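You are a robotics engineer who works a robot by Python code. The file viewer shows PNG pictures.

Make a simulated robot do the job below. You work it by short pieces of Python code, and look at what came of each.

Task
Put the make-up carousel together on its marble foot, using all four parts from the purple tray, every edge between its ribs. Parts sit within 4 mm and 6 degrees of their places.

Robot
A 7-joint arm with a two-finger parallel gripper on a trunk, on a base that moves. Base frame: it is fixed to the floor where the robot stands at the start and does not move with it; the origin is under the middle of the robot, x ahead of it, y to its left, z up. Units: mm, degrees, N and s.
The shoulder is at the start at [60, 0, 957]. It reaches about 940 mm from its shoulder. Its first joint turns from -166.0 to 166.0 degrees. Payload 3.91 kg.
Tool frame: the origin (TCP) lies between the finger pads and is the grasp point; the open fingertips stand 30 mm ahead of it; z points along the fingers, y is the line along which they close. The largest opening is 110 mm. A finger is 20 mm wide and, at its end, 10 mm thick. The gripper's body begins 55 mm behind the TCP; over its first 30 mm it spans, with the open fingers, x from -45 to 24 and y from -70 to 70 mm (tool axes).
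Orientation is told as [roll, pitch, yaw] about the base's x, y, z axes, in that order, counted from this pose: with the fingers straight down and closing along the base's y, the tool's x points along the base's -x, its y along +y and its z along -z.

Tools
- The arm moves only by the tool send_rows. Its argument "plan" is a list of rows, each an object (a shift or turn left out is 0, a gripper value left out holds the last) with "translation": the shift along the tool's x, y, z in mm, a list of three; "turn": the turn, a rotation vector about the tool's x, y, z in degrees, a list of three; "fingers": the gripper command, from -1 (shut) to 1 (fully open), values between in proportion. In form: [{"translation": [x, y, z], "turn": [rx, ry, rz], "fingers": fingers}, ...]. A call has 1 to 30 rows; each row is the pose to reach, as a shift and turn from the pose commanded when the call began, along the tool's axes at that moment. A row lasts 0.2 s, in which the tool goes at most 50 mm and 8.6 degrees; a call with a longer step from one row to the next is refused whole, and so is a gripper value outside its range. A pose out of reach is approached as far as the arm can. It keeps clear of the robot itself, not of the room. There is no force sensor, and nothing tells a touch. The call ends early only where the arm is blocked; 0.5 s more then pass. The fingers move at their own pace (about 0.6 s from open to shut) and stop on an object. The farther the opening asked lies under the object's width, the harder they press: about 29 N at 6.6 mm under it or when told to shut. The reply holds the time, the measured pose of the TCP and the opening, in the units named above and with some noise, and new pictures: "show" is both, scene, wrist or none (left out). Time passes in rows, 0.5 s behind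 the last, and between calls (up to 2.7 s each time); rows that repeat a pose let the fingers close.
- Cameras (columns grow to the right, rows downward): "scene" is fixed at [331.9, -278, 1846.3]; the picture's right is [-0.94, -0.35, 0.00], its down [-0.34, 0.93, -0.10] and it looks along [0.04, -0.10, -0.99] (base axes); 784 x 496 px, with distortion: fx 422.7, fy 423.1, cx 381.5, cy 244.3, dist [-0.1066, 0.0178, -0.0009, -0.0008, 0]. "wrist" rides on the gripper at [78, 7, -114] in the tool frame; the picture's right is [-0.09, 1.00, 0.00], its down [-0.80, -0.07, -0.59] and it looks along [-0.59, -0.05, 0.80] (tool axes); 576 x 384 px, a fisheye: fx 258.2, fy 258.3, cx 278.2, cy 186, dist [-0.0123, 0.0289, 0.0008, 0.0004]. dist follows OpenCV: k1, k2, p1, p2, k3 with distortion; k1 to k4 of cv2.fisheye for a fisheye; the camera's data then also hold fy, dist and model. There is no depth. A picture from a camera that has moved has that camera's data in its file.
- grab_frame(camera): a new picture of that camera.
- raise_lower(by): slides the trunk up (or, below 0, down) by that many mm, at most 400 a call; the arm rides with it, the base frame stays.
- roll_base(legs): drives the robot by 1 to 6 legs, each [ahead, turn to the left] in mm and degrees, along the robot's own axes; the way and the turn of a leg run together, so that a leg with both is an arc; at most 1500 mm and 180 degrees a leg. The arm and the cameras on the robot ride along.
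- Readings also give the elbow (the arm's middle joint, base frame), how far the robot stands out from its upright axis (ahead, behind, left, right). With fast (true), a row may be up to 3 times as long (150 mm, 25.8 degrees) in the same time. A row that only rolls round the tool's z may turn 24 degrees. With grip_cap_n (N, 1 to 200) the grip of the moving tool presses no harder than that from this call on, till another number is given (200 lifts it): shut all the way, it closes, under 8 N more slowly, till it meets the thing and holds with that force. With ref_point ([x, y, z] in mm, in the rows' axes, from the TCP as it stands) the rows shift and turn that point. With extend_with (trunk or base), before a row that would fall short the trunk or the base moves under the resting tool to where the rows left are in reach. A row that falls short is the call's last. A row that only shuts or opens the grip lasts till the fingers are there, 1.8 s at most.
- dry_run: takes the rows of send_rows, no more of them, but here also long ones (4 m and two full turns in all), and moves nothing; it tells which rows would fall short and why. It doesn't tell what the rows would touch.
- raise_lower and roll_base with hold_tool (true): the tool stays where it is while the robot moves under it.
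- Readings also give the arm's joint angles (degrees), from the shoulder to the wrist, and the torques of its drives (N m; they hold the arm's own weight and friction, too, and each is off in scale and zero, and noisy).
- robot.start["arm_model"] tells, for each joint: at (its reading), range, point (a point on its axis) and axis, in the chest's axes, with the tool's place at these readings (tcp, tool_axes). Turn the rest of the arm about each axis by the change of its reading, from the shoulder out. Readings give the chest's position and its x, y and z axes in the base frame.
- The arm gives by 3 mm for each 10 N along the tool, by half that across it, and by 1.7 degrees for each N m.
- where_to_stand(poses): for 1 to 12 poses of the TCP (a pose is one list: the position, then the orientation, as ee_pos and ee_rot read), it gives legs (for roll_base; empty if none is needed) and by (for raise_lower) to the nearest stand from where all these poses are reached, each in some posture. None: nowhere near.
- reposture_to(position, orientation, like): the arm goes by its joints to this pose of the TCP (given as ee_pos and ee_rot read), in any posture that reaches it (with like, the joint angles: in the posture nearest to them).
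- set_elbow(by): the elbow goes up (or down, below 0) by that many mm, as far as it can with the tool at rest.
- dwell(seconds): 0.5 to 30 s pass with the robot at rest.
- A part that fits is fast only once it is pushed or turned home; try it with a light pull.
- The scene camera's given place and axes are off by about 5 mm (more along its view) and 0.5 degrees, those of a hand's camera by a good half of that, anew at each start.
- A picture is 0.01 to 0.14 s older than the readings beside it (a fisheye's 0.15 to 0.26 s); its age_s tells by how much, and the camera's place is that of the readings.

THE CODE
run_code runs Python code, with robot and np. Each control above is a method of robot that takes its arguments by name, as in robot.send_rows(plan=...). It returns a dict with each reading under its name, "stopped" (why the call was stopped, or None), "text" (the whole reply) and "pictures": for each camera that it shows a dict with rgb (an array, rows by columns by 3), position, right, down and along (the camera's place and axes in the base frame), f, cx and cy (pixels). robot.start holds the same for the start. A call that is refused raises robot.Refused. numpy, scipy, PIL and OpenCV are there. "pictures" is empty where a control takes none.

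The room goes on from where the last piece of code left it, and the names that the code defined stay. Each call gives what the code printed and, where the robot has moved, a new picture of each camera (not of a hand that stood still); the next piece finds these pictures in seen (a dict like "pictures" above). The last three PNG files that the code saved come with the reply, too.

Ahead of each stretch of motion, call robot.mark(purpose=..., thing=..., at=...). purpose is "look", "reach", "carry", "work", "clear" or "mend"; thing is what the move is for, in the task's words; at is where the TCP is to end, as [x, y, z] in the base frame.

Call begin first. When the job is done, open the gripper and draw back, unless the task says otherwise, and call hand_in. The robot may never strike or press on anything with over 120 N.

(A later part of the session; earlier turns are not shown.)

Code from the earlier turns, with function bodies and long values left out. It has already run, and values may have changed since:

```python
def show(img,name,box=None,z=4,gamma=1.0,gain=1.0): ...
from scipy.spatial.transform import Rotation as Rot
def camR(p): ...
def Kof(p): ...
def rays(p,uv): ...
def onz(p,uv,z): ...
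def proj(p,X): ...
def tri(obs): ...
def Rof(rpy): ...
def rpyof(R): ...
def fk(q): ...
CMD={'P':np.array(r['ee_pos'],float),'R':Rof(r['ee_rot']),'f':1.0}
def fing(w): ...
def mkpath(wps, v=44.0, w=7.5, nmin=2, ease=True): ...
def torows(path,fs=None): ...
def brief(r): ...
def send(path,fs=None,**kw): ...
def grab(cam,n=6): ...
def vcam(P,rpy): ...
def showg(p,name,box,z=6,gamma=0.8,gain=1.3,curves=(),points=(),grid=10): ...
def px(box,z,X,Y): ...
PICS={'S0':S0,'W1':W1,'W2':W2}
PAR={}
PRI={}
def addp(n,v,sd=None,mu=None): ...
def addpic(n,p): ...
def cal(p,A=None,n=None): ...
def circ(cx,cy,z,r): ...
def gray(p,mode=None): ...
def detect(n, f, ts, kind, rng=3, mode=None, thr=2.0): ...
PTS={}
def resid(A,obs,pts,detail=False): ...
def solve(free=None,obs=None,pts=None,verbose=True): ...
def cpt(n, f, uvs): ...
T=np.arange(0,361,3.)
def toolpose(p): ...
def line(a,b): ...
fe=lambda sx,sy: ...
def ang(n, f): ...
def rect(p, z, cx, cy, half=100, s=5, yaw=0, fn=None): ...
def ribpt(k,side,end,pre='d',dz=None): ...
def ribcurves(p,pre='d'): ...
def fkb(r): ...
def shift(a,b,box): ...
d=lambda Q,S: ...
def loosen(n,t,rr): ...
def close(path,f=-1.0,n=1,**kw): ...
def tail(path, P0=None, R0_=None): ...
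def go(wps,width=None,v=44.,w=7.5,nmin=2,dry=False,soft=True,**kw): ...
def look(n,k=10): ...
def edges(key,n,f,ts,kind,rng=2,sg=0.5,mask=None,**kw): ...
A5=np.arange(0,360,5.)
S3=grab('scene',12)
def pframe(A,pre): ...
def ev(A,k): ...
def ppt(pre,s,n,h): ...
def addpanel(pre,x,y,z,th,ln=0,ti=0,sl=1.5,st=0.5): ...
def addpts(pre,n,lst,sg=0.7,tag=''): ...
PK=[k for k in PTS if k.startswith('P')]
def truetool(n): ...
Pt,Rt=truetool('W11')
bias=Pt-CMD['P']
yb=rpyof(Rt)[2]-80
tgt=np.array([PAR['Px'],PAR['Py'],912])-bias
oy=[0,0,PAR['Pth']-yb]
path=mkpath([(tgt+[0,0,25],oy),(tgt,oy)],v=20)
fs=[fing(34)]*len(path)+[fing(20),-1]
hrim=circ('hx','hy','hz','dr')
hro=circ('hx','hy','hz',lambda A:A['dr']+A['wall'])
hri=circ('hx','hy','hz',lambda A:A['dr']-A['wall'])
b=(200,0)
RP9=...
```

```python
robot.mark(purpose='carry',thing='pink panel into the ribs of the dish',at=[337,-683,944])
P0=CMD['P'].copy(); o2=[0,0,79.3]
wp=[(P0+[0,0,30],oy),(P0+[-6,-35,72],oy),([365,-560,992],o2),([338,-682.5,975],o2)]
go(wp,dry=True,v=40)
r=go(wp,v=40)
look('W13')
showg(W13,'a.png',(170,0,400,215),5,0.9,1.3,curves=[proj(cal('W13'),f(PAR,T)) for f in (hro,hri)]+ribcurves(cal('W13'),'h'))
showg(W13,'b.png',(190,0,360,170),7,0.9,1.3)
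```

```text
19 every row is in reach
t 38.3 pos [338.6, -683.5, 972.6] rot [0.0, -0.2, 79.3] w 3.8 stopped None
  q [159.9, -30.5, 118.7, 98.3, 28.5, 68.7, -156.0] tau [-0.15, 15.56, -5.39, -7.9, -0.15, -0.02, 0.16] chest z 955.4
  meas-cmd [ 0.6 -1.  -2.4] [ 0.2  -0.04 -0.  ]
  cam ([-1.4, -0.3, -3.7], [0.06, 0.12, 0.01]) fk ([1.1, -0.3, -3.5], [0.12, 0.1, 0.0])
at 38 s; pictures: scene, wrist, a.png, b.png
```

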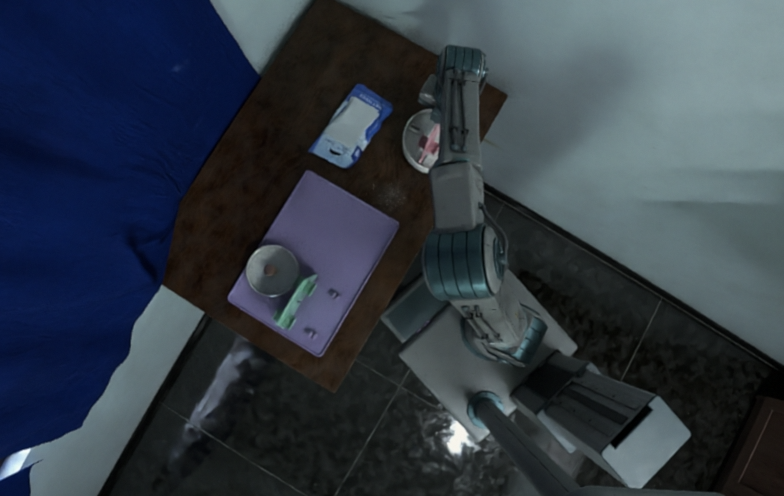

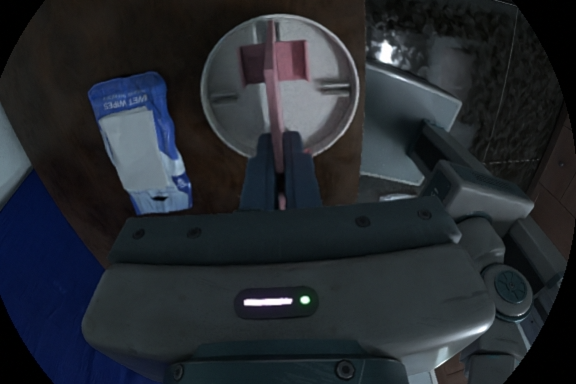

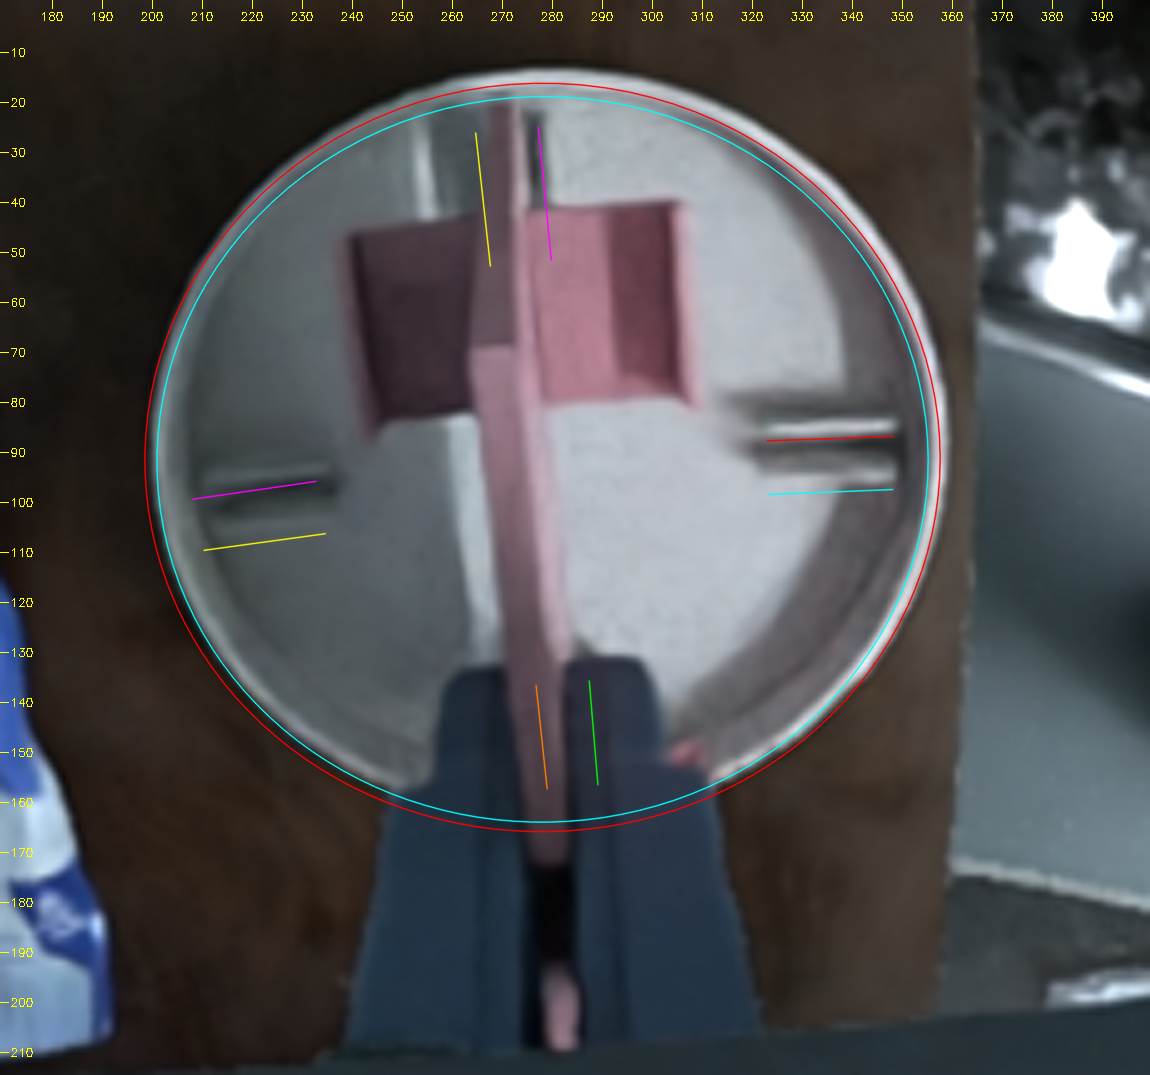

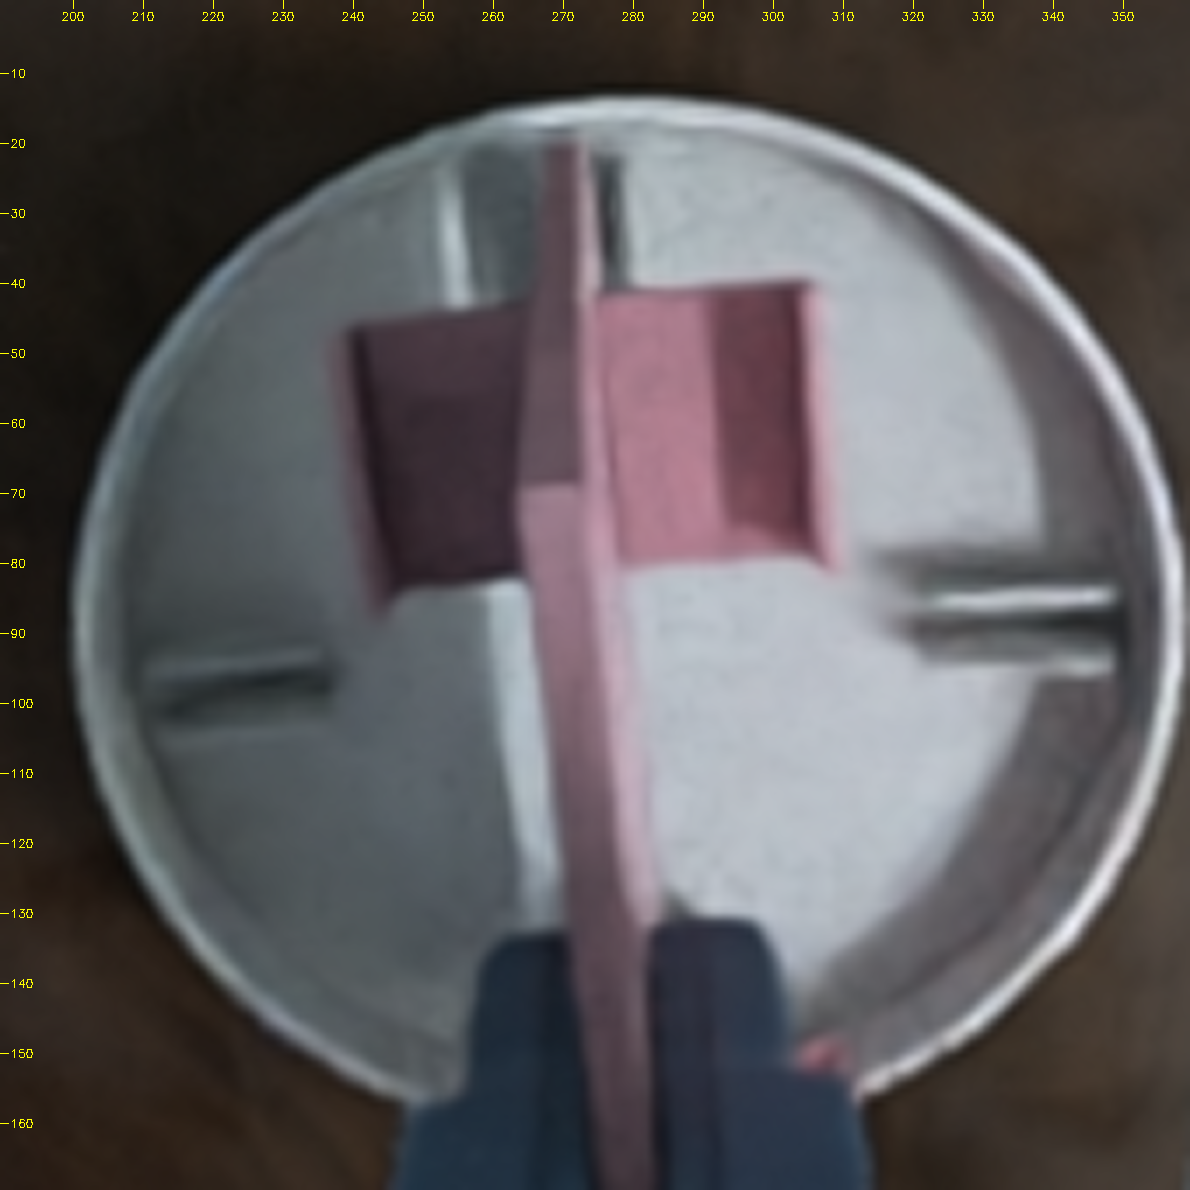

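```python
b=(170,0)
addpts('P','W12',[('-wt','-pt','H',px(b,5,491,349)),('-wt','pt','H',px(b,5,536,346)),('-wb',0,0,px(b,5,512,97)),
 ('-s2','sn','hp',px(b,5,688,202)),('-s1','sn','hp',px(b,5,702,412)),('-s2','-sn','hp',px(b,5,352,234)),('-s1','-sn','hp',px(b,5,379,440))])
solve(free=['Px','Py','Pz','Pth','Pln','Pti','H','wb','wt','pt','s1','s2','sn','hp']+[f'{n}{a}{i}' for n in ('W10','W11','W12') for a in 'tr' for i in range(3)],obs=[],pts=[k for k in PTS if k.startswith('P')],verbose=False)
print({k:round(PAR[k],2) for k in ['Px','Py','Pz','Pth','Pln','Pti','H','wb','wt','pt','s1','s2','sn','hp']})
def intool(n,pre):
    Pt,Rt=truetool(n); C,R=pframe(PAR,pre); return np.round(Rt.T@(C-Pt),1), np.round(Rt.T@R,4)
print(intool('W12','P'))
Pt,Rt=truetool('W13'); C12,R12=intool('W12','P'); C=Pt+Rt@C12
addpanel('Q',*C,79.3,sl=1.5,st=0.15); PRI['Qz']=(C[2],0.4)
b=(190,0)
addpts('Q','W13',[('-wt','-pt','H',px(b,7,519,487)),('-wt','pt','H',px(b,7,582,483)),('-wb',0,0,px(b,7,560,136)),
 ('-s2','sn','hp',px(b,7,812,282)),('-s1','sn','hp',px(b,7,833,574)),('-s2','-sn','hp',px(b,7,336,330)),('-s1','-sn','hp',px(b,7,375,615)),(2.5,0,'H',px((170,0),5,555,962))])
# dish in this picture
for k,v in dict(ix=338,iy=-685,ith=-11).items(): addp(k,v)
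addp('iz',PAR['dz']+13.3,1.5)
iro=circ('ix','iy','iz',lambda A:A['dr']+A['wall']); iri=circ('ix','iy','iz',lambda A:A['dr']-A['wall']); irim=circ('ix','iy','iz','dr')
RP13=[(2,1,'r2',(1115,594)),(2,1,'r1',(925,602)),(2,-1,'r2',(1115,671)),(2,-1,'r1',(927,676)),(0,-1,'r2',(143,667)),(0,-1,'r1',(322,651)),(0,1,'r2',(157,742)),(3,-1,'r2',(626,156))]
for i,(k,sd,e,q) in enumerate(RP13): PTS[f'rib13_{i}']=('W13',ribpt(k,sd,e,'i'),np.array(px(b,7,*q)),0.8)
for it in range(3):
    edges('ioW13','W13',iro,A5,'e',4 if it==0 else 2,0.4,lambda u,v:~((u>243)&(u<318)&(v>140)))
    solve(free=['ix','iy','iz','ith','Qx','Qy','Qz','Qth','Qln','Qti'],obs=['ioW13'],pts=[k for k in PTS if k.startswith('rib13_') or k.startswith('QW13')],verbose=it==2)
print(intool('W13','Q'))
showg(W13,'b.png',(190,0,360,170),7,0.9,1.3,curves=[proj(cal('W13'),f(PAR,T)) for f in (iro,iri)]+ribcurves(cal('W13'),'i'))
```

```text
{'Px': np.float64(440.99), 'Py': np.float64(-178.9), 'Pz': np.float64(783.63), 'Pth': np.float64(79.71), 'Pln': np.float64(-0.14), 'Pti': np.float64(0.01), 'H': np.float64(140.69), 'wb': np.float64(75.85), 'wt': np.float64(55.54), 'pt': np.float64(1.96), 's1': np.float64(29.49), 's2': np.float64(59.72), 'sn': np.float64(22.6), 'hp': np.float64(64.4)}
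(array([  0.8,   1. , 128.1]), array([[-1.0e+00, -4.0e-04,  2.5e-03],
       [-4.0e-04,  1.0e+00,  3.3e-03],
       [-2.5e-03,  3.3e-03, -1.0e+00]]))
{'ix': '335.30~0.15', 'iy': '-683.80~0.17', 'iz': '834.42~0.40', 'ith': '-11.42~0.30', 'Qx': '336.38~0.54', 'Qy': '-684.14~0.31', 'Qz': '843.39~0.38', 'Qth': '79.05~0.34', 'Qln': '0.13~0.22', 'Qti': '-0.01~0.12'}
{'ioW13': (59, np.float64(-0.1), np.float64(0.14)), 'QW13_0': [-0.5, 0.4], 'QW13_1': [0.5, 0.0], 'QW13_2': [1.2, -0.1], 'QW13_3': [-0.2, -0.2], 'QW13_4': [-0.7, 0.6], 'QW13_5': [-0.4, -0.6], 'QW13_6': [0.1, 0.5], 'QW13_7': [0.3, -4.0], 'rib13_0': [0.6, 0.3], 'rib13_1': [2.4, -0.3], 'rib13_2': [0.4, -0.1], 'rib13_3': [2.3, -0.1], 'rib13_4': [-0.5, 0.8], 'rib13_5': [-1.2, -0.3], 'rib13_6': [-0.5, 0.3], 'rib13_7': [0.6, 0.2]}
(array([  1.4,  -0.3, 127.9]), array([[-1.0e+00, -4.6e-03, -4.0e-04],
       [-4.6e-03,  1.0e+00, -1.0e-04],
       [ 4.0e-04, -1.0e-04, -1.0e+00]]))
at 38 s; pictures: b.png
```

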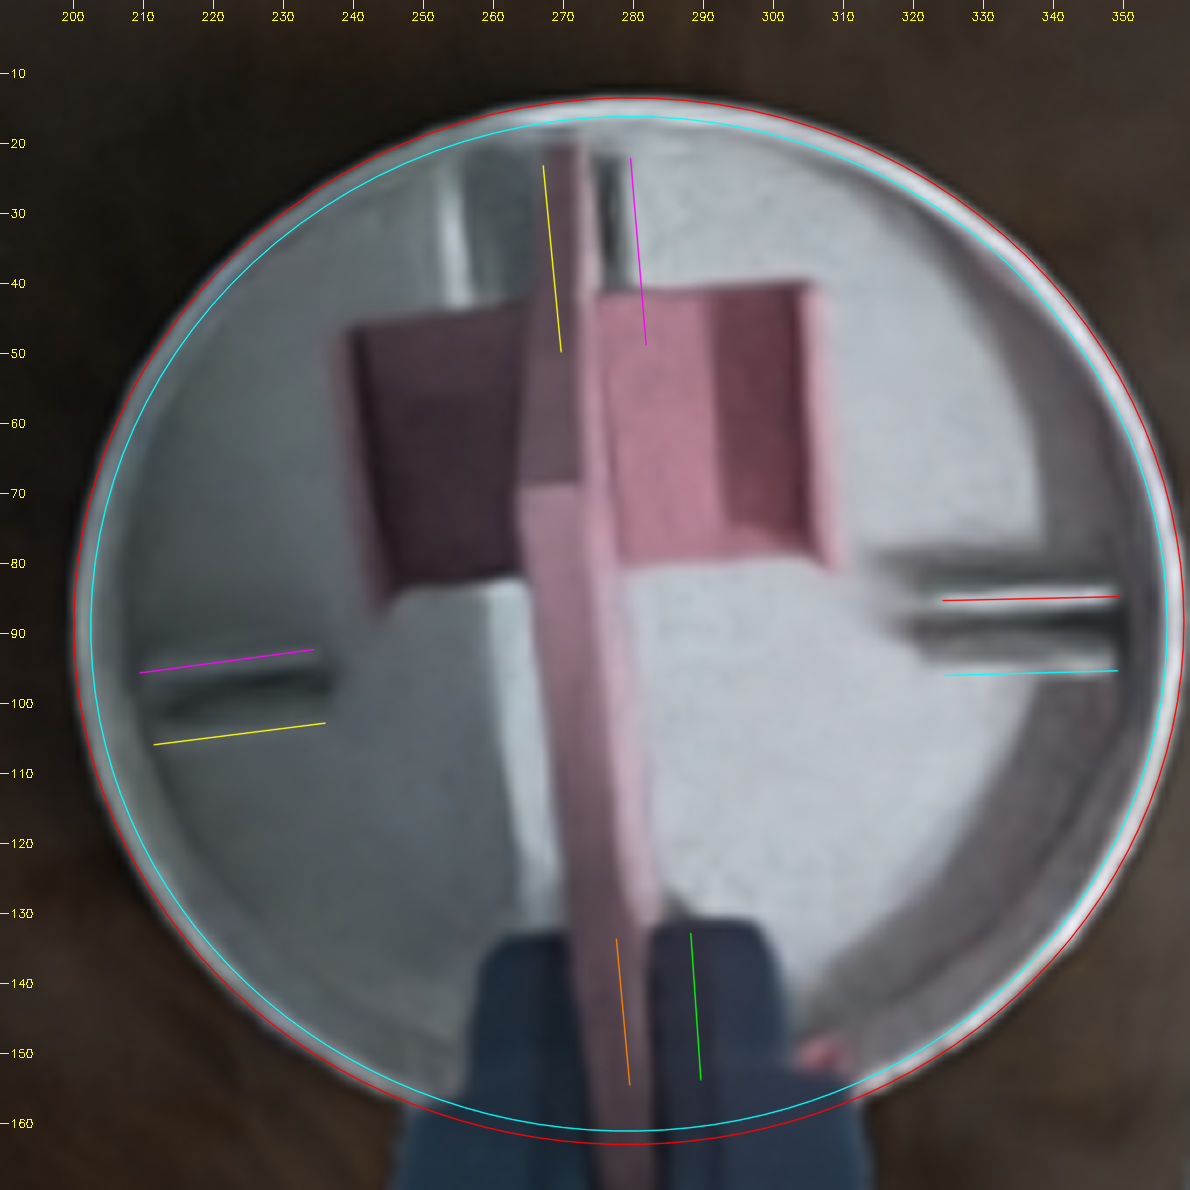

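```python
o3=[0,0,78.9]
path=[(np.array([336.9,-682.3,z]),Rof(o3)) for z in (973,969,964,960,956,953,950,948,947.4,947.3)]
print(robot.dry_run(plan=torows(path))['text'])
r=send(path)
look('W14')
print('panel shift in picture',shift(W13,W14,(238,42,312,80)))
showg(W14,'b.png',(180,0,380,190),6,0.9,1.3)
```

```text
every row is in reach
t 40.3 pos [336.2, -681.8, 947.4] rot [0.2, 0.0, 78.8] w 3.8 stopped None
  q [160.5, -32.1, 119.7, 100.9, 30.4, 65.4, -157.2] tau [-0.63, 14.04, -4.81, -6.82, -0.1, -0.17, 0.13] chest z 955.4
  meas-cmd [-0.7  0.5  0.1] [ 0.04  0.2  -0.1 ]
  cam ([-0.7, -0.2, -1.1], [0.04, 0.08, -0.14]) fk ([0.6, 0.4, -1.8], [0.1, 0.16, -0.06])
panel shift in picture (array([-0.02, -0.31], dtype=float32), 0.9782)
at 40 s; pictures: scene, wrist, b.png
```

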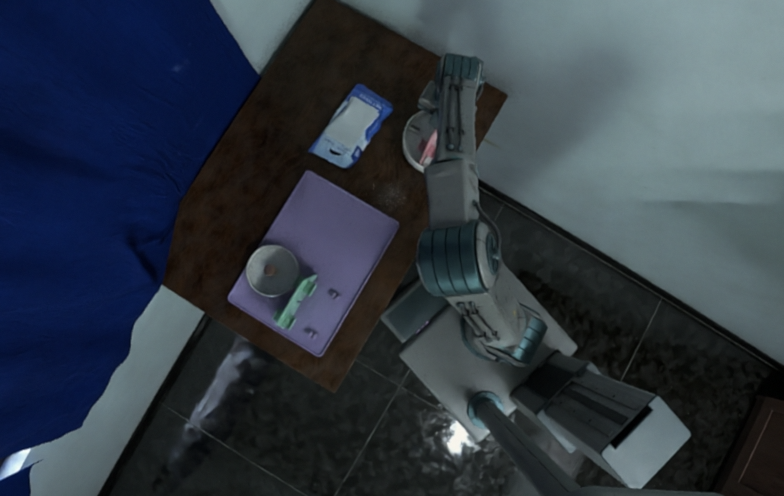

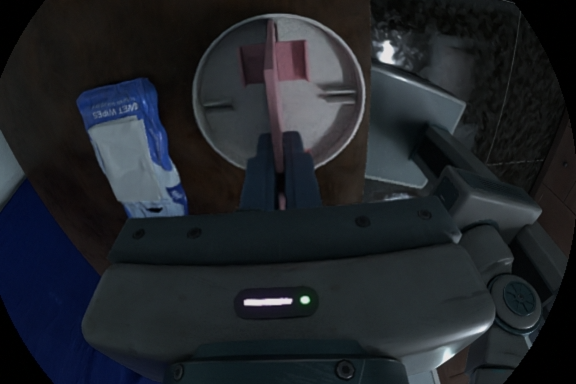

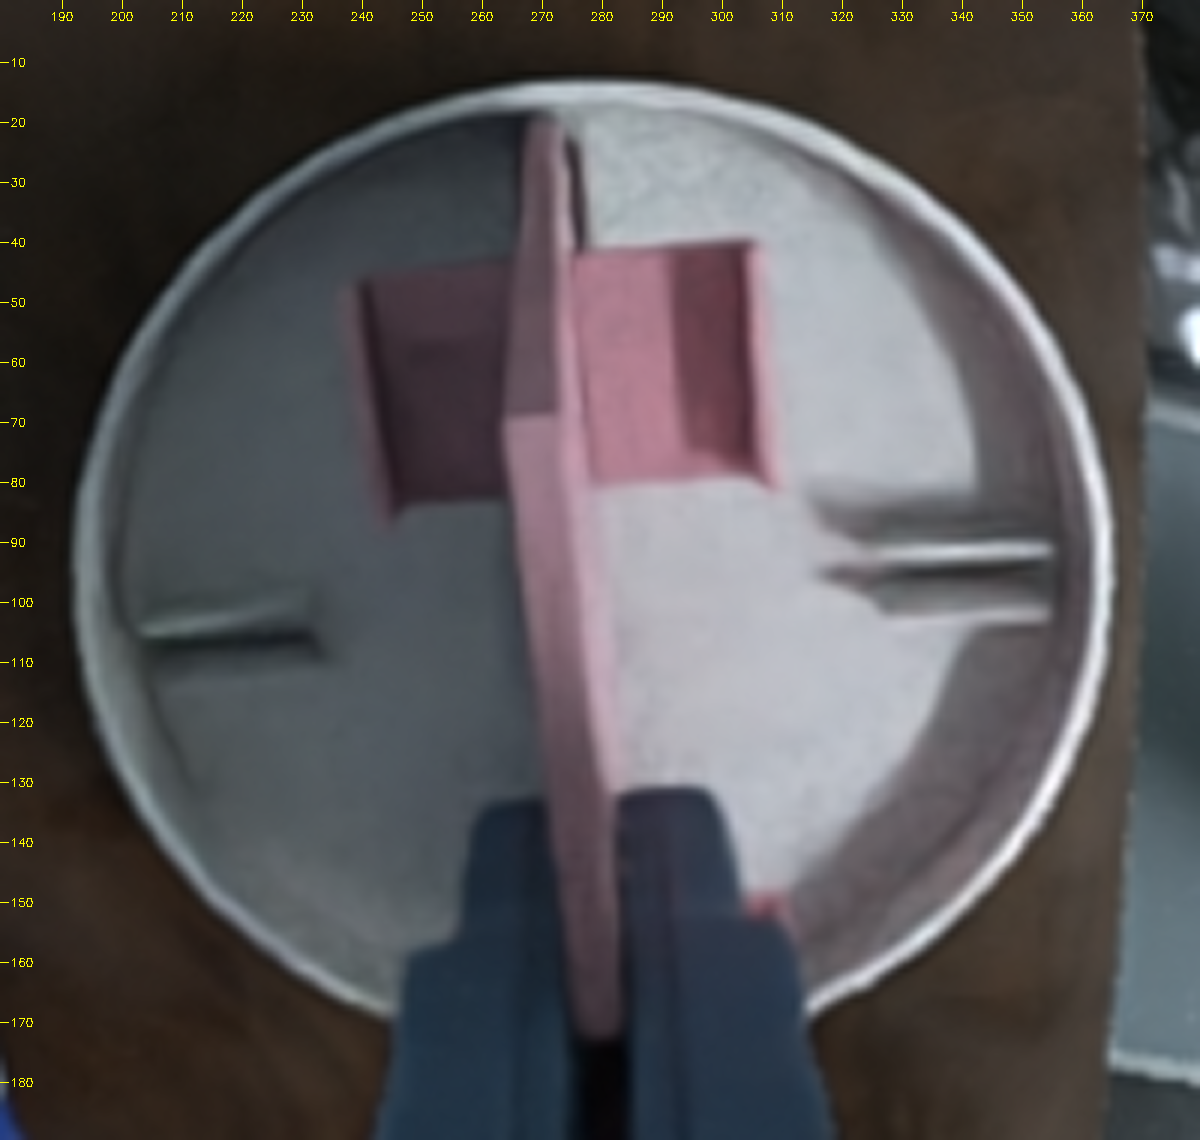

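```python
robot.mark(purpose='work',thing='press the pink panel home between its ribs',at=[337,-683,944])
path=[(np.array([336.9,-682.3,z]),Rof(o3)) for z in (945.5,944,943.4,943.3)]
r=send(path)
look('W15')
print('panel shift in picture',shift(W14,W15,(238,42,312,80)))
for n,pre in (('W14','j'),('W15','k')):
    for k in 'xyz': addp(pre+k,PAR['i'+k])
    f=circ(pre+'x',pre+'y',pre+'z',lambda A:A['dr']+A['wall'])
    for it in range(2):
        edges('o'+n,n,f,A5,'e',3,0.4,lambda u,v:~((u>238)&(u<320)&(v>140)))
        solve(free=[pre+k for k in 'xyz'],obs=['o'+n],pts=[],verbose=it==1)
    print(n,'rim below TCP',truetool(n)[0][2]-PAR[pre+'z'])
print('W13 rim below TCP',truetool('W13')[0][2]-PAR['iz'])
```

```text
t 41.2 pos [336.0, -681.5, 947.4] rot [0.1, 0.0, 78.8] w 3.8 stopped None
  q [160.5, -32.1, 119.7, 100.9, 30.5, 65.2, -157.3] tau [-0.35, 11.42, -3.04, -3.86, -0.21, -0.32, 0.18] chest z 955.5
  meas-cmd [-0.9  0.8  4.1] [ 0.02  0.1  -0.1 ]
  cam ([-1.0, 0.0, 2.8], [-0.07, -0.04, -0.14]) fk ([0.8, 0.2, 2.6], [-0.1, 0.01, 0.0])
panel shift in picture (array([-0.01,  0.02], dtype=float32), 0.9999)
{'jx': '336.20~0.15', 'jy': '-683.79~0.17', 'jz': '834.69~0.37'}
{'oW14': (59, np.float64(0.0), np.float64(0.15))}
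W14 rim below TCP 111.53354773027502
{'kx': '336.19~0.15', 'ky': '-683.79~0.17', 'kz': '834.58~0.37'}
{'oW15': (59, np.float64(0.0), np.float64(0.15))}
W15 rim below TCP 111.54298290290455
W13 rim below TCP 136.91185793208706
at 41 s; pictures: scene, wrist
```

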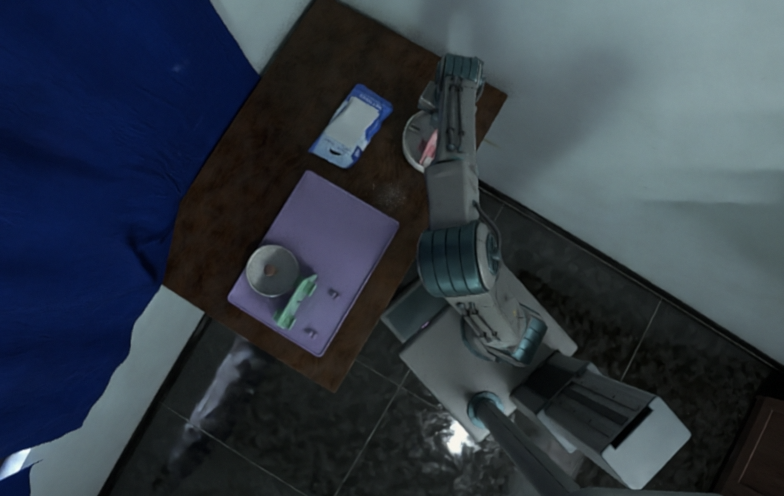

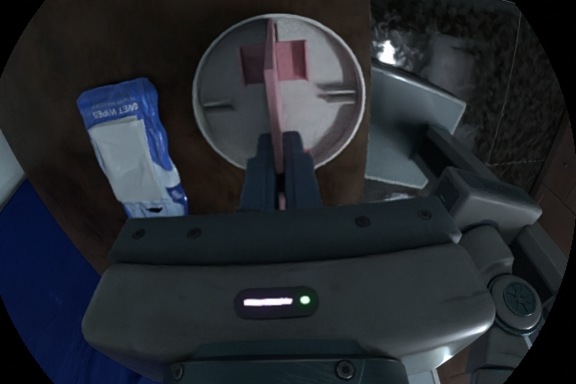

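```python
b=(80,20);b2=(170,0)
addpts('G','W11',[('-wt',0,'H',px(b,7,566,366)),('wt',0,'H',px(b,7,813,1228)),(0,'pt','hs',px(b,7,888,657)),('-wb',0,0,px(b,7,903,72)),('-s2','sn','hg',px(b,7,912,207)),('-s2','-sn','hg',px(b,7,540,300))],1.0)
addpts('G','W12',[(0,'pt','hs',px(b2,5,117,688)),('-s2','sn','hg',px(b2,5,117,295)),('-s1','sn','hg',px(b2,5,155,530)),('-wb',0,0,px(b2,5,143,162))],1.0)
addpts('G','W2',[('-wt',0,'H',(489,208.5)),('wt',0,'H',(531.5,228)),('-wb',0,0,(415,130.5)),('-s1','sn','hg',(491.5,169.5)),('s2','sn','hg',(524.5,192.5)),('s2','-sn','hg',(502,217.7))],1.0)
addpts('G','W10',[(0,'pt',0,(261,177.5)),(0,'pt','hs',(258.7,207))],1.0)
addp('hs',71)
solve(free=['Gx','Gy','Gz','Gth','Gln','Gti','hg','hs'],obs=[],pts=[k for k in PTS if k.startswith('GW')])
Gg=ppt('G',-19,0,'H')(PAR); print(Gg)
robot.mark(purpose='clear',thing='pink panel standing in the dish',at=[337,-680,1010])
path=[(np.array([336.9,-682.3,948.5]),Rof(o3))]*2
up=[([336.9,-682.3,985],o3),([342,-660,1015],o3)]
rows=torows(path,[None,fing(36)])
save=dict(CMD); CMD['P']=path[-1][0]; p2=mkpath(up+[([470,-330,1000],[0,0,80]),([Gg[0]+0.5,Gg[1]+1,968],[0,0,PAR['Gth']+0.2])],v=46); CMD.update(save)
full=path+tail(p2); fs=[None,fing(36)]+[fing(40)]*(len(full)-2)
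print(len(full),robot.dry_run(plan=torows(full,fs))['text']); print(np.round([p for p,_ in full]))
```

```text
{'Gx': '508.94~0.73', 'Gy': '-190.99~0.38', 'Gz': '782.44~0.83', 'Gth': '79.62~0.38', 'Gln': '0.29~0.36', 'Gti': '-0.06~0.10', 'hg': '96.60~1.01', 'hs': '73.26~1.39'}
{'GW11_0': [0.0, 0.1], 'GW11_1': [5.3, 11.6], 'GW11_2': [-0.2, -0.5], 'GW11_3': [0.6, -0.9], 'GW11_4': [-0.3, 0.2], 'GW11_5': [0.1, -1.5], 'GW12_0': [-1.0, 0.1], 'GW12_1': [-2.2, 1.1], 'GW12_2': [0.3, 1.8], 'GW12_3': [-1.2, -0.7], 'GW2_0': [0.8, -1.0], 'GW2_1': [-0.1, 0.2], 'GW2_2': [0.2, -0.8], 'GW2_3': [0.1, 0.1], 'GW2_4': [-0.9, -1.1], 'GW2_5': [-0.5, -0.5], 'GW10_0': [0.1, -3.2], 'GW10_1': [-0.7, -0.4]}
[ 506.17448916 -209.93793968  923.10365198]
19 every row is in reach
[[ 337. -682.  948.]
 [ 337. -682.  948.]
 [ 337. -682.  964.]
 [ 338. -679.  997.]
 [ 346. -645. 1015.]
 [ 360. -604. 1014.]
 [ 376. -564. 1013.]
 [ 392. -524. 1012.]
 [ 409. -484. 1010.]
 [ 426. -445. 1008.]
 [ 442. -405. 1006.]
 [ 458. -365. 1003.]
 [ 472. -324.  999.]
 [ 485. -284.  992.]
 [ 497. -244.  980.]
 [ 504. -219.  971.]
 [ 506. -211.  969.]
 [ 507. -209.  968.]
 [ 507. -209.  968.]]
at 41 s; pictures: scene, wrist
```

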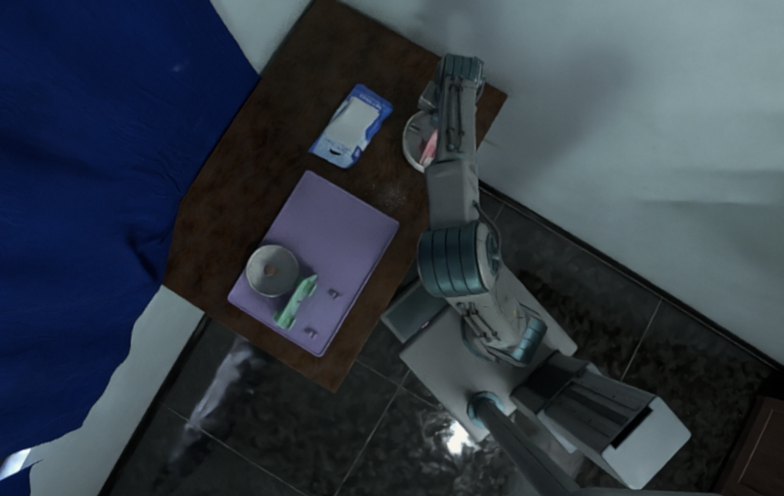

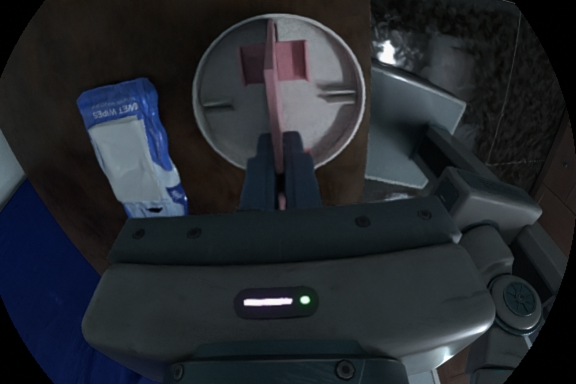

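```python
PTS.pop('GW11_1')
path=[(np.array([336.9,-682.3,z]),Rof(o3)) for z in (948.5,948.5,958,980,998)]+[(np.array([338,-677,1006]),Rof(o3))]
r=send(path,[None]+[fing(40)]*5)
look('W16')
robot.mark(purpose='reach',thing='green panel on the purple tray',at=[506,-210,923])
r=go([([470,-330,1000],[0,0,80]),([Gg[0]+0.3,Gg[1]+0.7,968],[0,0,PAR['Gth']+0.2])],v=46)
look('W17')
S4=grab('scene',12); addpic('S4',S4)
showg(W17,'a.png',(170,0,400,215),5,0.9,1.3)
showg(S4,'b.png',(385,70,495,190),8,0.9,1.3)
showg(W16,'c.png',(180,0,380,215),5,0.9,1.3)
```

```text
t 43.0 pos [336.2, -677.5, 1006.3] rot [0.1, 0.1, 78.8] w 39.9 stopped None
  q [157.2, -28.3, 115.9, 96.3, 26.6, 72.3, -153.7] tau [0.08, 13.75, -4.57, -7.84, -0.07, 0.0, 0.11] chest z 955.4
  meas-cmd [-1.8 -0.5  0.3] [-0.08  0.12 -0.1 ]
  cam ([-0.9, -0.5, -1.2], [-0.14, 0.02, -0.1]) fk ([0.9, 0.5, -2.5], [-0.09, -0.05, -0.13])
t 46.2 pos [507.3, -210.6, 966.0] rot [0.2, -0.1, 79.7] w 39.9 stopped None
  q [95.7, -29.1, 118.3, 101.4, 28.0, 66.7, -93.7] tau [-0.15, 13.93, -3.99, -7.62, 0.02, 0.01, 0.09] chest z 955.8
  meas-cmd [ 0.8 -1.4 -2. ] [ 0.13  0.18 -0.12]
  cam ([-0.0, -2.0, -1.7], [0.09, 0.21, -0.06]) fk ([2.8, -2.1, -2.8], [0.19, 0.15, -0.12])
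at 46 s; pictures: scene, wrist, a.png, b.png, c.png
```

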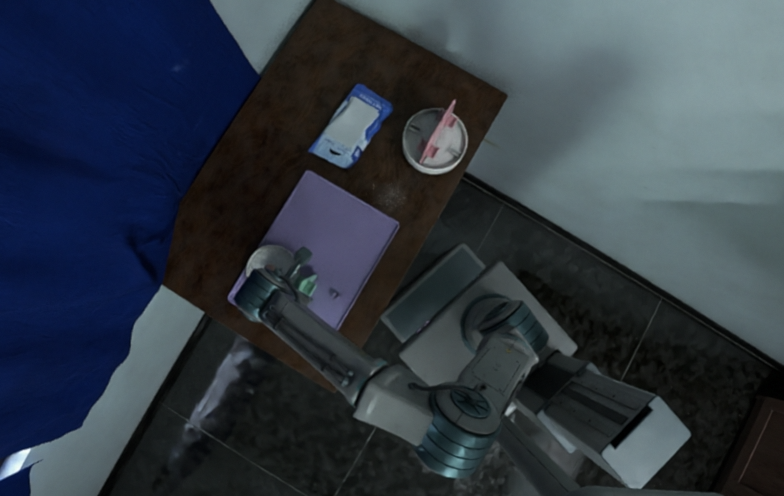

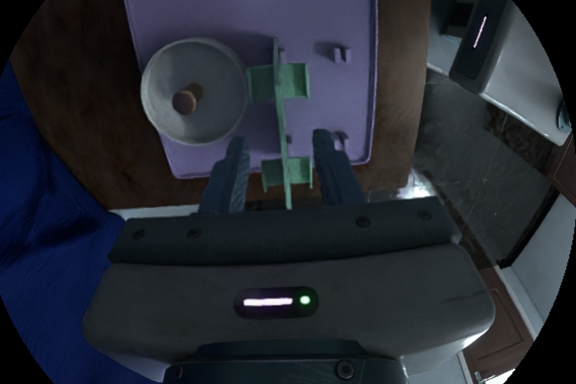

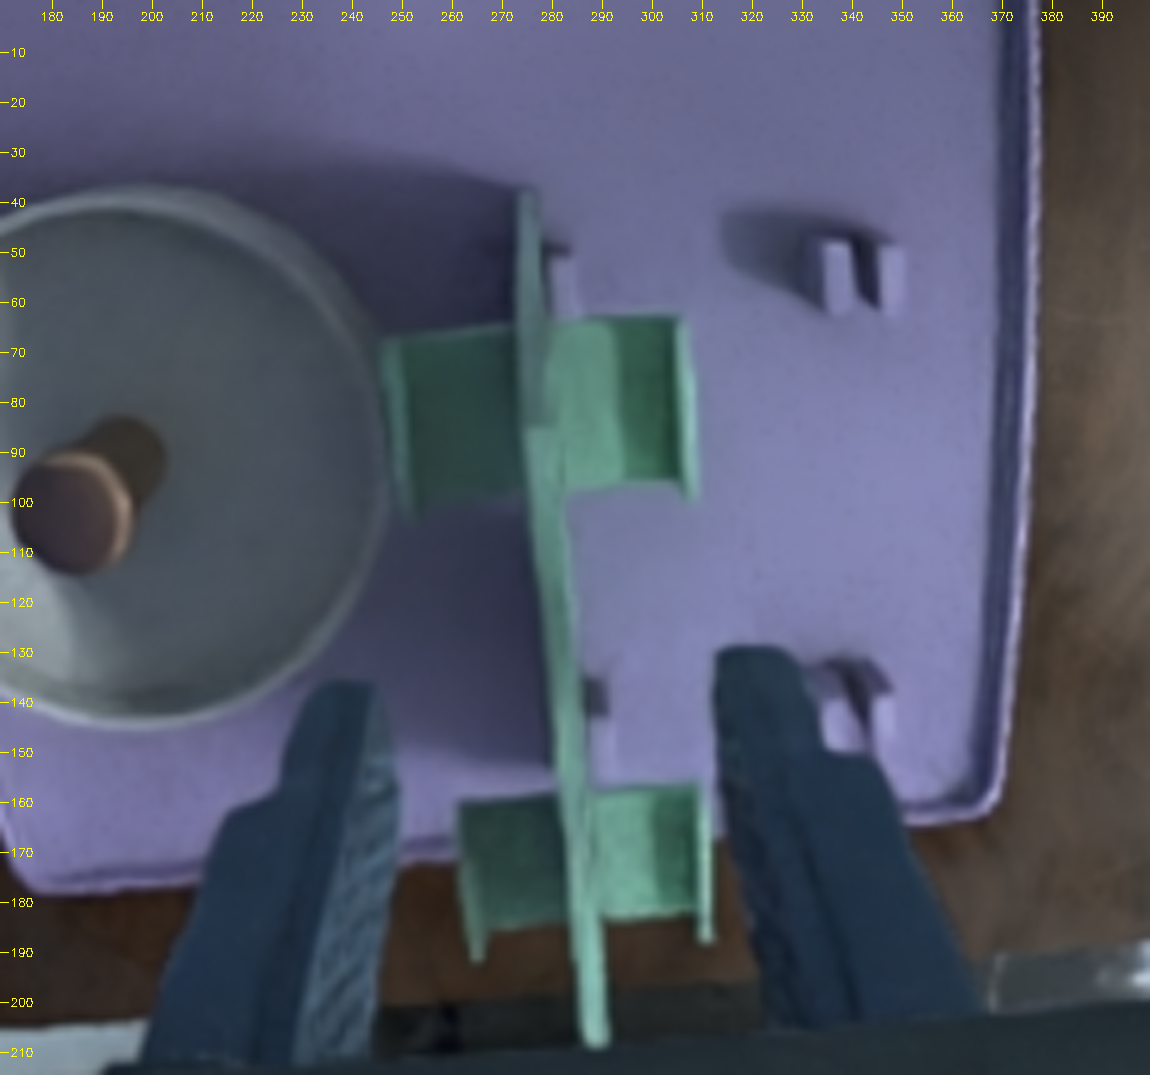

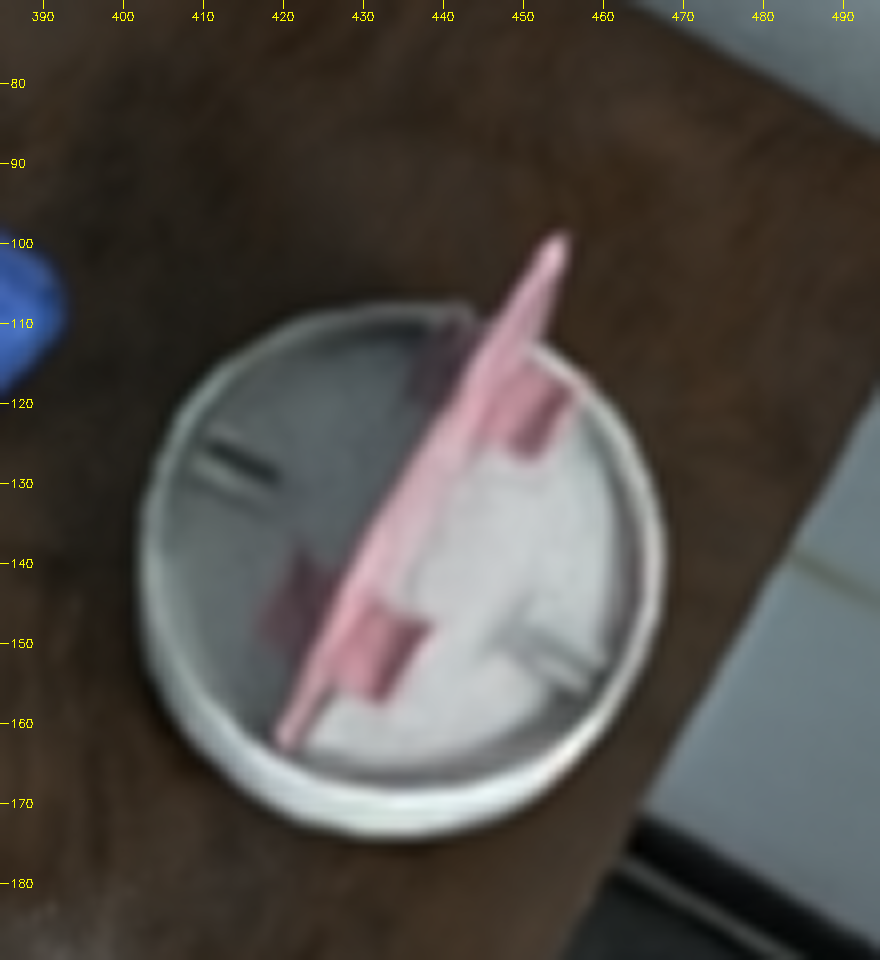

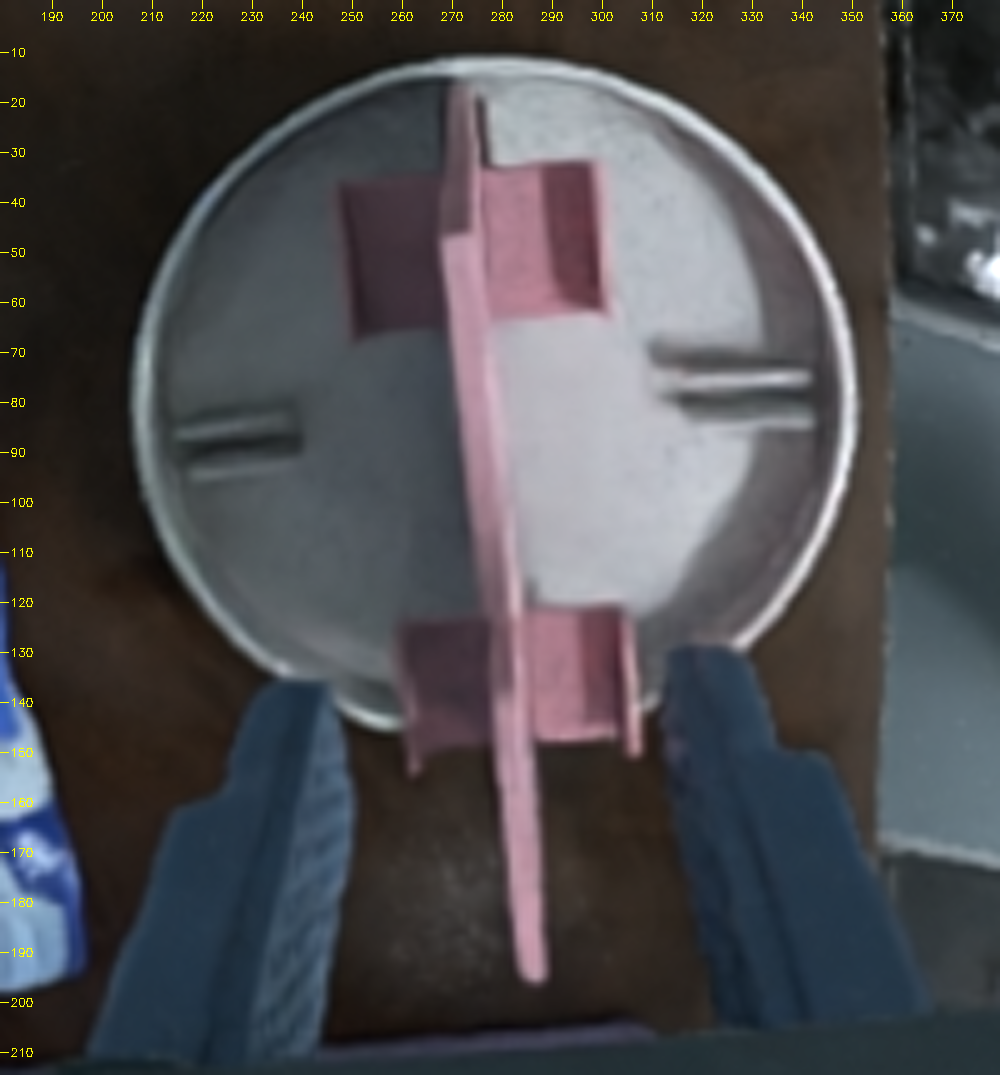

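```python
b=(170,0)
addpts('G','W17',[('-wt','-pt','H',px(b,5,525,429)),('-wt','pt','H',px(b,5,557,427)),('-wb',0,0,px(b,5,527,186)),
 ('-s2','sn','hg',px(b,5,682,317)),('-s1','sn','hg',px(b,5,692,500)),('-s2','-sn','hg',px(b,5,389,340)),('-s1','-sn','hg',px(b,5,410,522)),('s2','sn','hg',px(b,5,706,942)),('s2','-sn','hg',px(b,5,477,962))],0.6)
solve(free=['Gx','Gy','Gz','Gth','Gln','Gti','hg','hs']+[f'W17{a}{i}' for a in 'tr' for i in range(3)],obs=[],pts=[k for k in PTS if k.startswith('GW')])
print(intool('W17','G'))
Pt,Rt=truetool('W17'); bias=Pt-CMD['P']; yb=rpyof(Rt)[2]-rpyof(CMD['R'])[2]
Gg=ppt('G',-19,0,'H')(PAR); tgt=Gg+[0,0,-2]-bias; oy=[0,0,PAR['Gth']-yb]; print(Gg,tgt,oy,CMD['P'])
assert np.linalg.norm((tgt-CMD['P'])[:2])<6
path=mkpath([(tgt+[0,0,22],oy),(tgt,oy)],v=18)
fs=[fing(30)]*len(path)+[fing(20),-1,-1]
r=send(path+[path[-1]]*3,fs)
look('W18')
showg(W18,'a.png',(170,0,400,215),5,0.9,1.3)
```

```text
{'Gx': '509.05~0.50', 'Gy': '-191.27~0.35', 'Gz': '784.01~0.83', 'Gth': '79.48~0.20', 'Gln': '-0.06~0.22', 'Gti': '-0.04~0.09', 'hg': '95.71~0.84', 'hs': '72.27~1.33'}
{'GW11_0': [0.1, 0.1], 'GW11_2': [-0.1, -0.5], 'GW11_3': [0.2, -1.1], 'GW11_4': [0.2, -0.0], 'GW11_5': [0.2, -1.8], 'GW12_0': [-0.9, 0.1], 'GW12_1': [-1.7, 0.8], 'GW12_2': [0.8, 1.8], 'GW12_3': [-1.7, -0.9], 'GW2_0': [2.2, -0.6], 'GW2_1': [0.9, 0.7], 'GW2_2': [0.6, -0.3], 'GW2_3': [0.6, -0.0], 'GW2_4': [-0.6, -1.0], 'GW2_5': [-0.1, -0.3], 'GW10_0': [-0.1, -2.7], 'GW10_1': [-0.7, -0.3], 'GW17_0': [-0.2, -0.3], 'GW17_1': [-0.2, -0.5], 'GW17_2': [-0.1, 0.1], 'GW17_3': [0.2, 0.4], 'GW17_4': [0.1, 0.2], 'GW17_5': [-0.2, 1.0], 'GW17_6': [0.6, 0.5], 'GW17_7': [-0.0, -0.3], 'GW17_8': [-0.1, -0.7]}
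(array([-19.2,   0.9, 181.8]), array([[-1.0e+00, -4.9e-03, -7.0e-04],
       [-4.9e-03,  1.0e+00,  4.7e-03],
       [ 7.0e-04,  4.7e-03, -1.0e+00]]))
[ 505.41285568 -210.01332296  924.68757934] [ 504.78841942 -208.56618837  924.88065327] [0, 0, np.float64(79.53361753536934)] [ 506.47448916 -209.23793968  968.        ]
t 48.7 pos [505.5, -209.9, 924.8] rot [0.0, -0.1, 79.4] w 3.4 stopped None
  q [96.6, -31.7, 120.4, 105.5, 31.3, 61.1, -95.8] tau [-0.59, 15.14, -4.86, -5.84, -0.13, 0.15, 0.09] chest z 955.8
  meas-cmd [ 0.7 -1.3 -0.1] [ 0.1  -0.02 -0.13]
  cam ([-0.3, -2.2, -0.9], [-0.02, -0.13, -0.18]) fk ([1.4, -0.3, -1.8], [0.1, -0.01, -0.11])
at 49 s; pictures: scene, wrist, a.png
```

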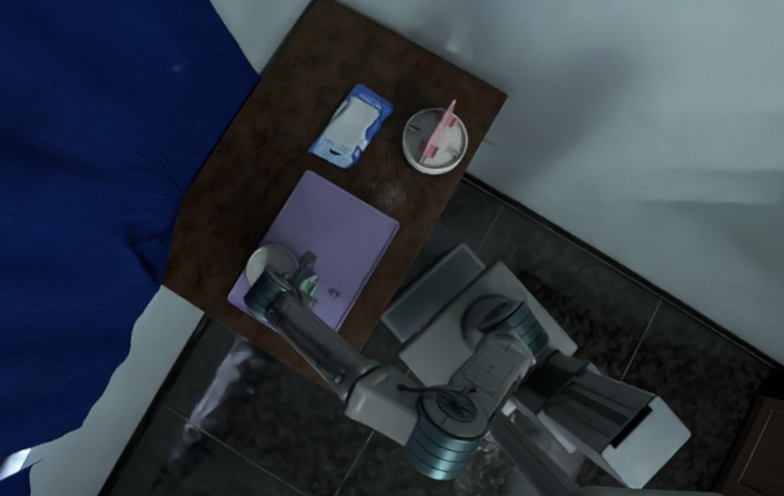

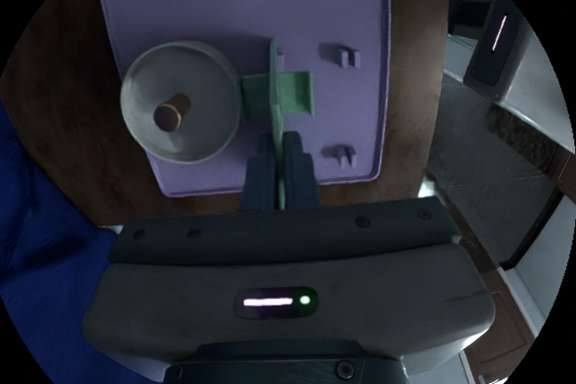

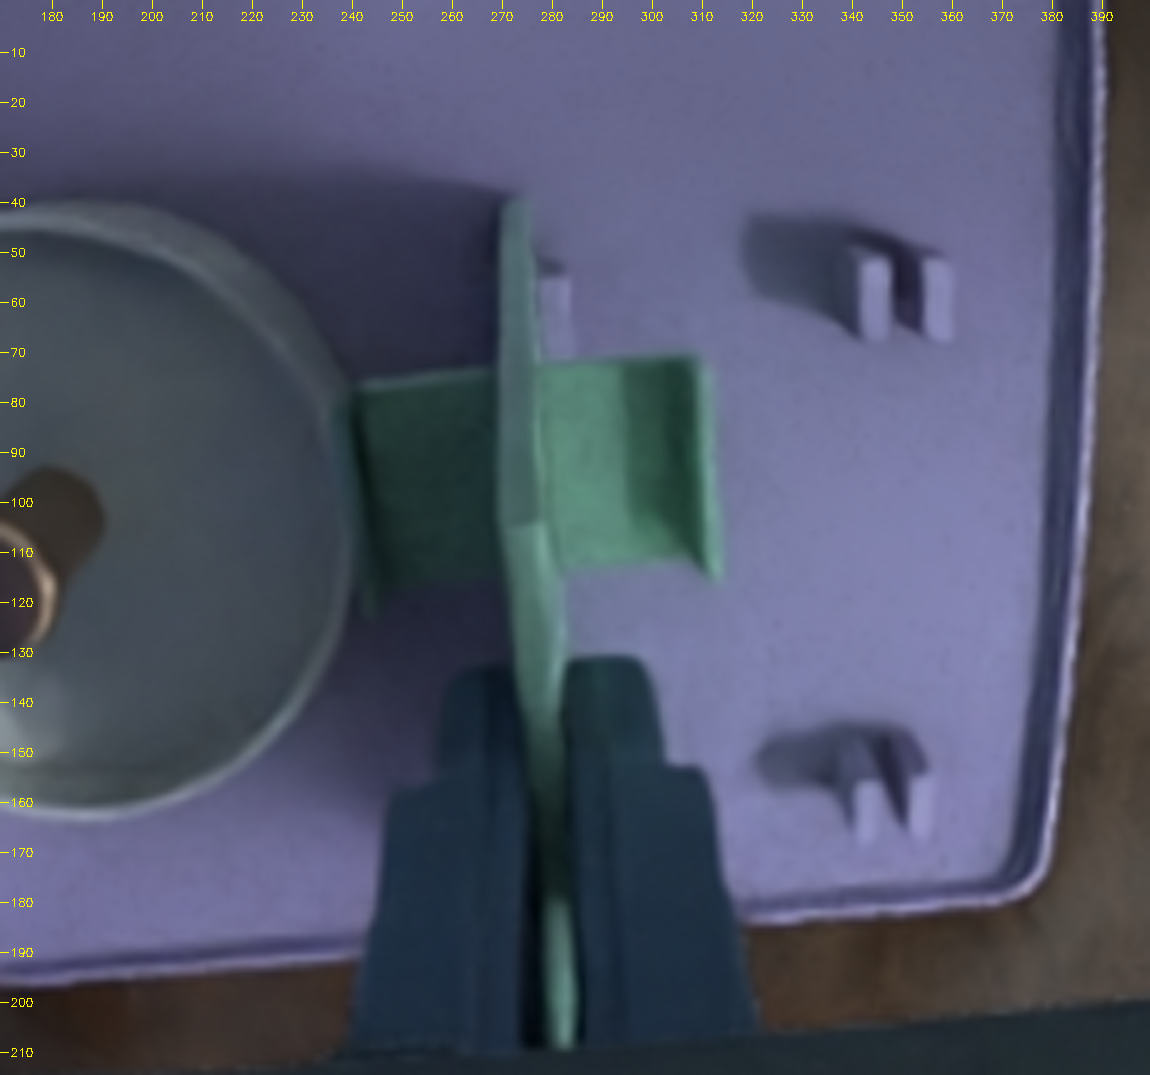

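```python
robot.mark(purpose='carry',thing='green panel across the pink one into the ribs of the dish',at=[317,-680,958])
P0=CMD['P'].copy(); o4=[0,0,-11.2]
wp=[(P0+[0,0,40],oy),(P0+[-10,-40,105],[0,0,76]),([410,-470,1122],[0,0,25]),([330,-650,1122],[0,0,-9]),([317.8,-679.5,1111],o4)]
path=tail(mkpath(wp,40,7.0)); print(np.round([np.r_[p,rpyof(R)[2]] for p,R in path]))
d=robot.dry_run(plan=torows(path))['text']; print(d)
if 'every row is in reach' in d:
    r=send(path); look('W19')
    showg(W19,'a.png',(170,0,400,215),5,0.9,1.3)
    showg(W19,'b.png',(205,15,355,145),8,0.9,1.3)
```

```text
[[ 505. -209.  939.   80.]
 [ 505. -209.  970.   80.]
 [ 501. -225. 1005.   78.]
 [ 494. -252. 1033.   76.]
 [ 484. -282. 1056.   71.]
 [ 473. -313. 1075.   64.]
 [ 463. -341. 1090.   57.]
 [ 452. -367. 1101.   50.]
 [ 442. -393. 1110.   43.]
 [ 430. -420. 1117.   36.]
 [ 419. -449. 1121.   30.]
 [ 406. -481. 1122.   23.]
 [ 392. -512. 1122.   16.]
 [ 378. -544. 1122.    9.]
 [ 362. -577. 1122.    2.]
 [ 346. -613. 1122.   -4.]
 [ 331. -649. 1122.   -9.]
 [ 321. -671. 1115.  -11.]
 [ 318. -678. 1112.  -11.]
 [ 318. -679. 1111.  -11.]
 [ 318. -680. 1111.  -11.]]
every row is in reach
t 53.1 pos [317.7, -679.9, 1109.4] rot [0.1, 0.2, -11.2] w 3.4 stopped None
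  q [153.9, -28.9, 102.3, 84.2, 28.1, 89.3, -67.1] tau [-0.28, 13.21, -5.05, -8.13, 0.0, -0.07, 0.07] chest z 955.1
  meas-cmd [-0.1 -0.4 -1.6] [ 0.14  0.18 -0.  ]
  cam ([0.2, -0.6, -2.6], [0.07, 0.11, -0.14]) fk ([1.8, -0.2, -3.7], [0.08, 0.1, -0.04])
at 53 s; pictures: scene, wrist, a.png, b.png
```

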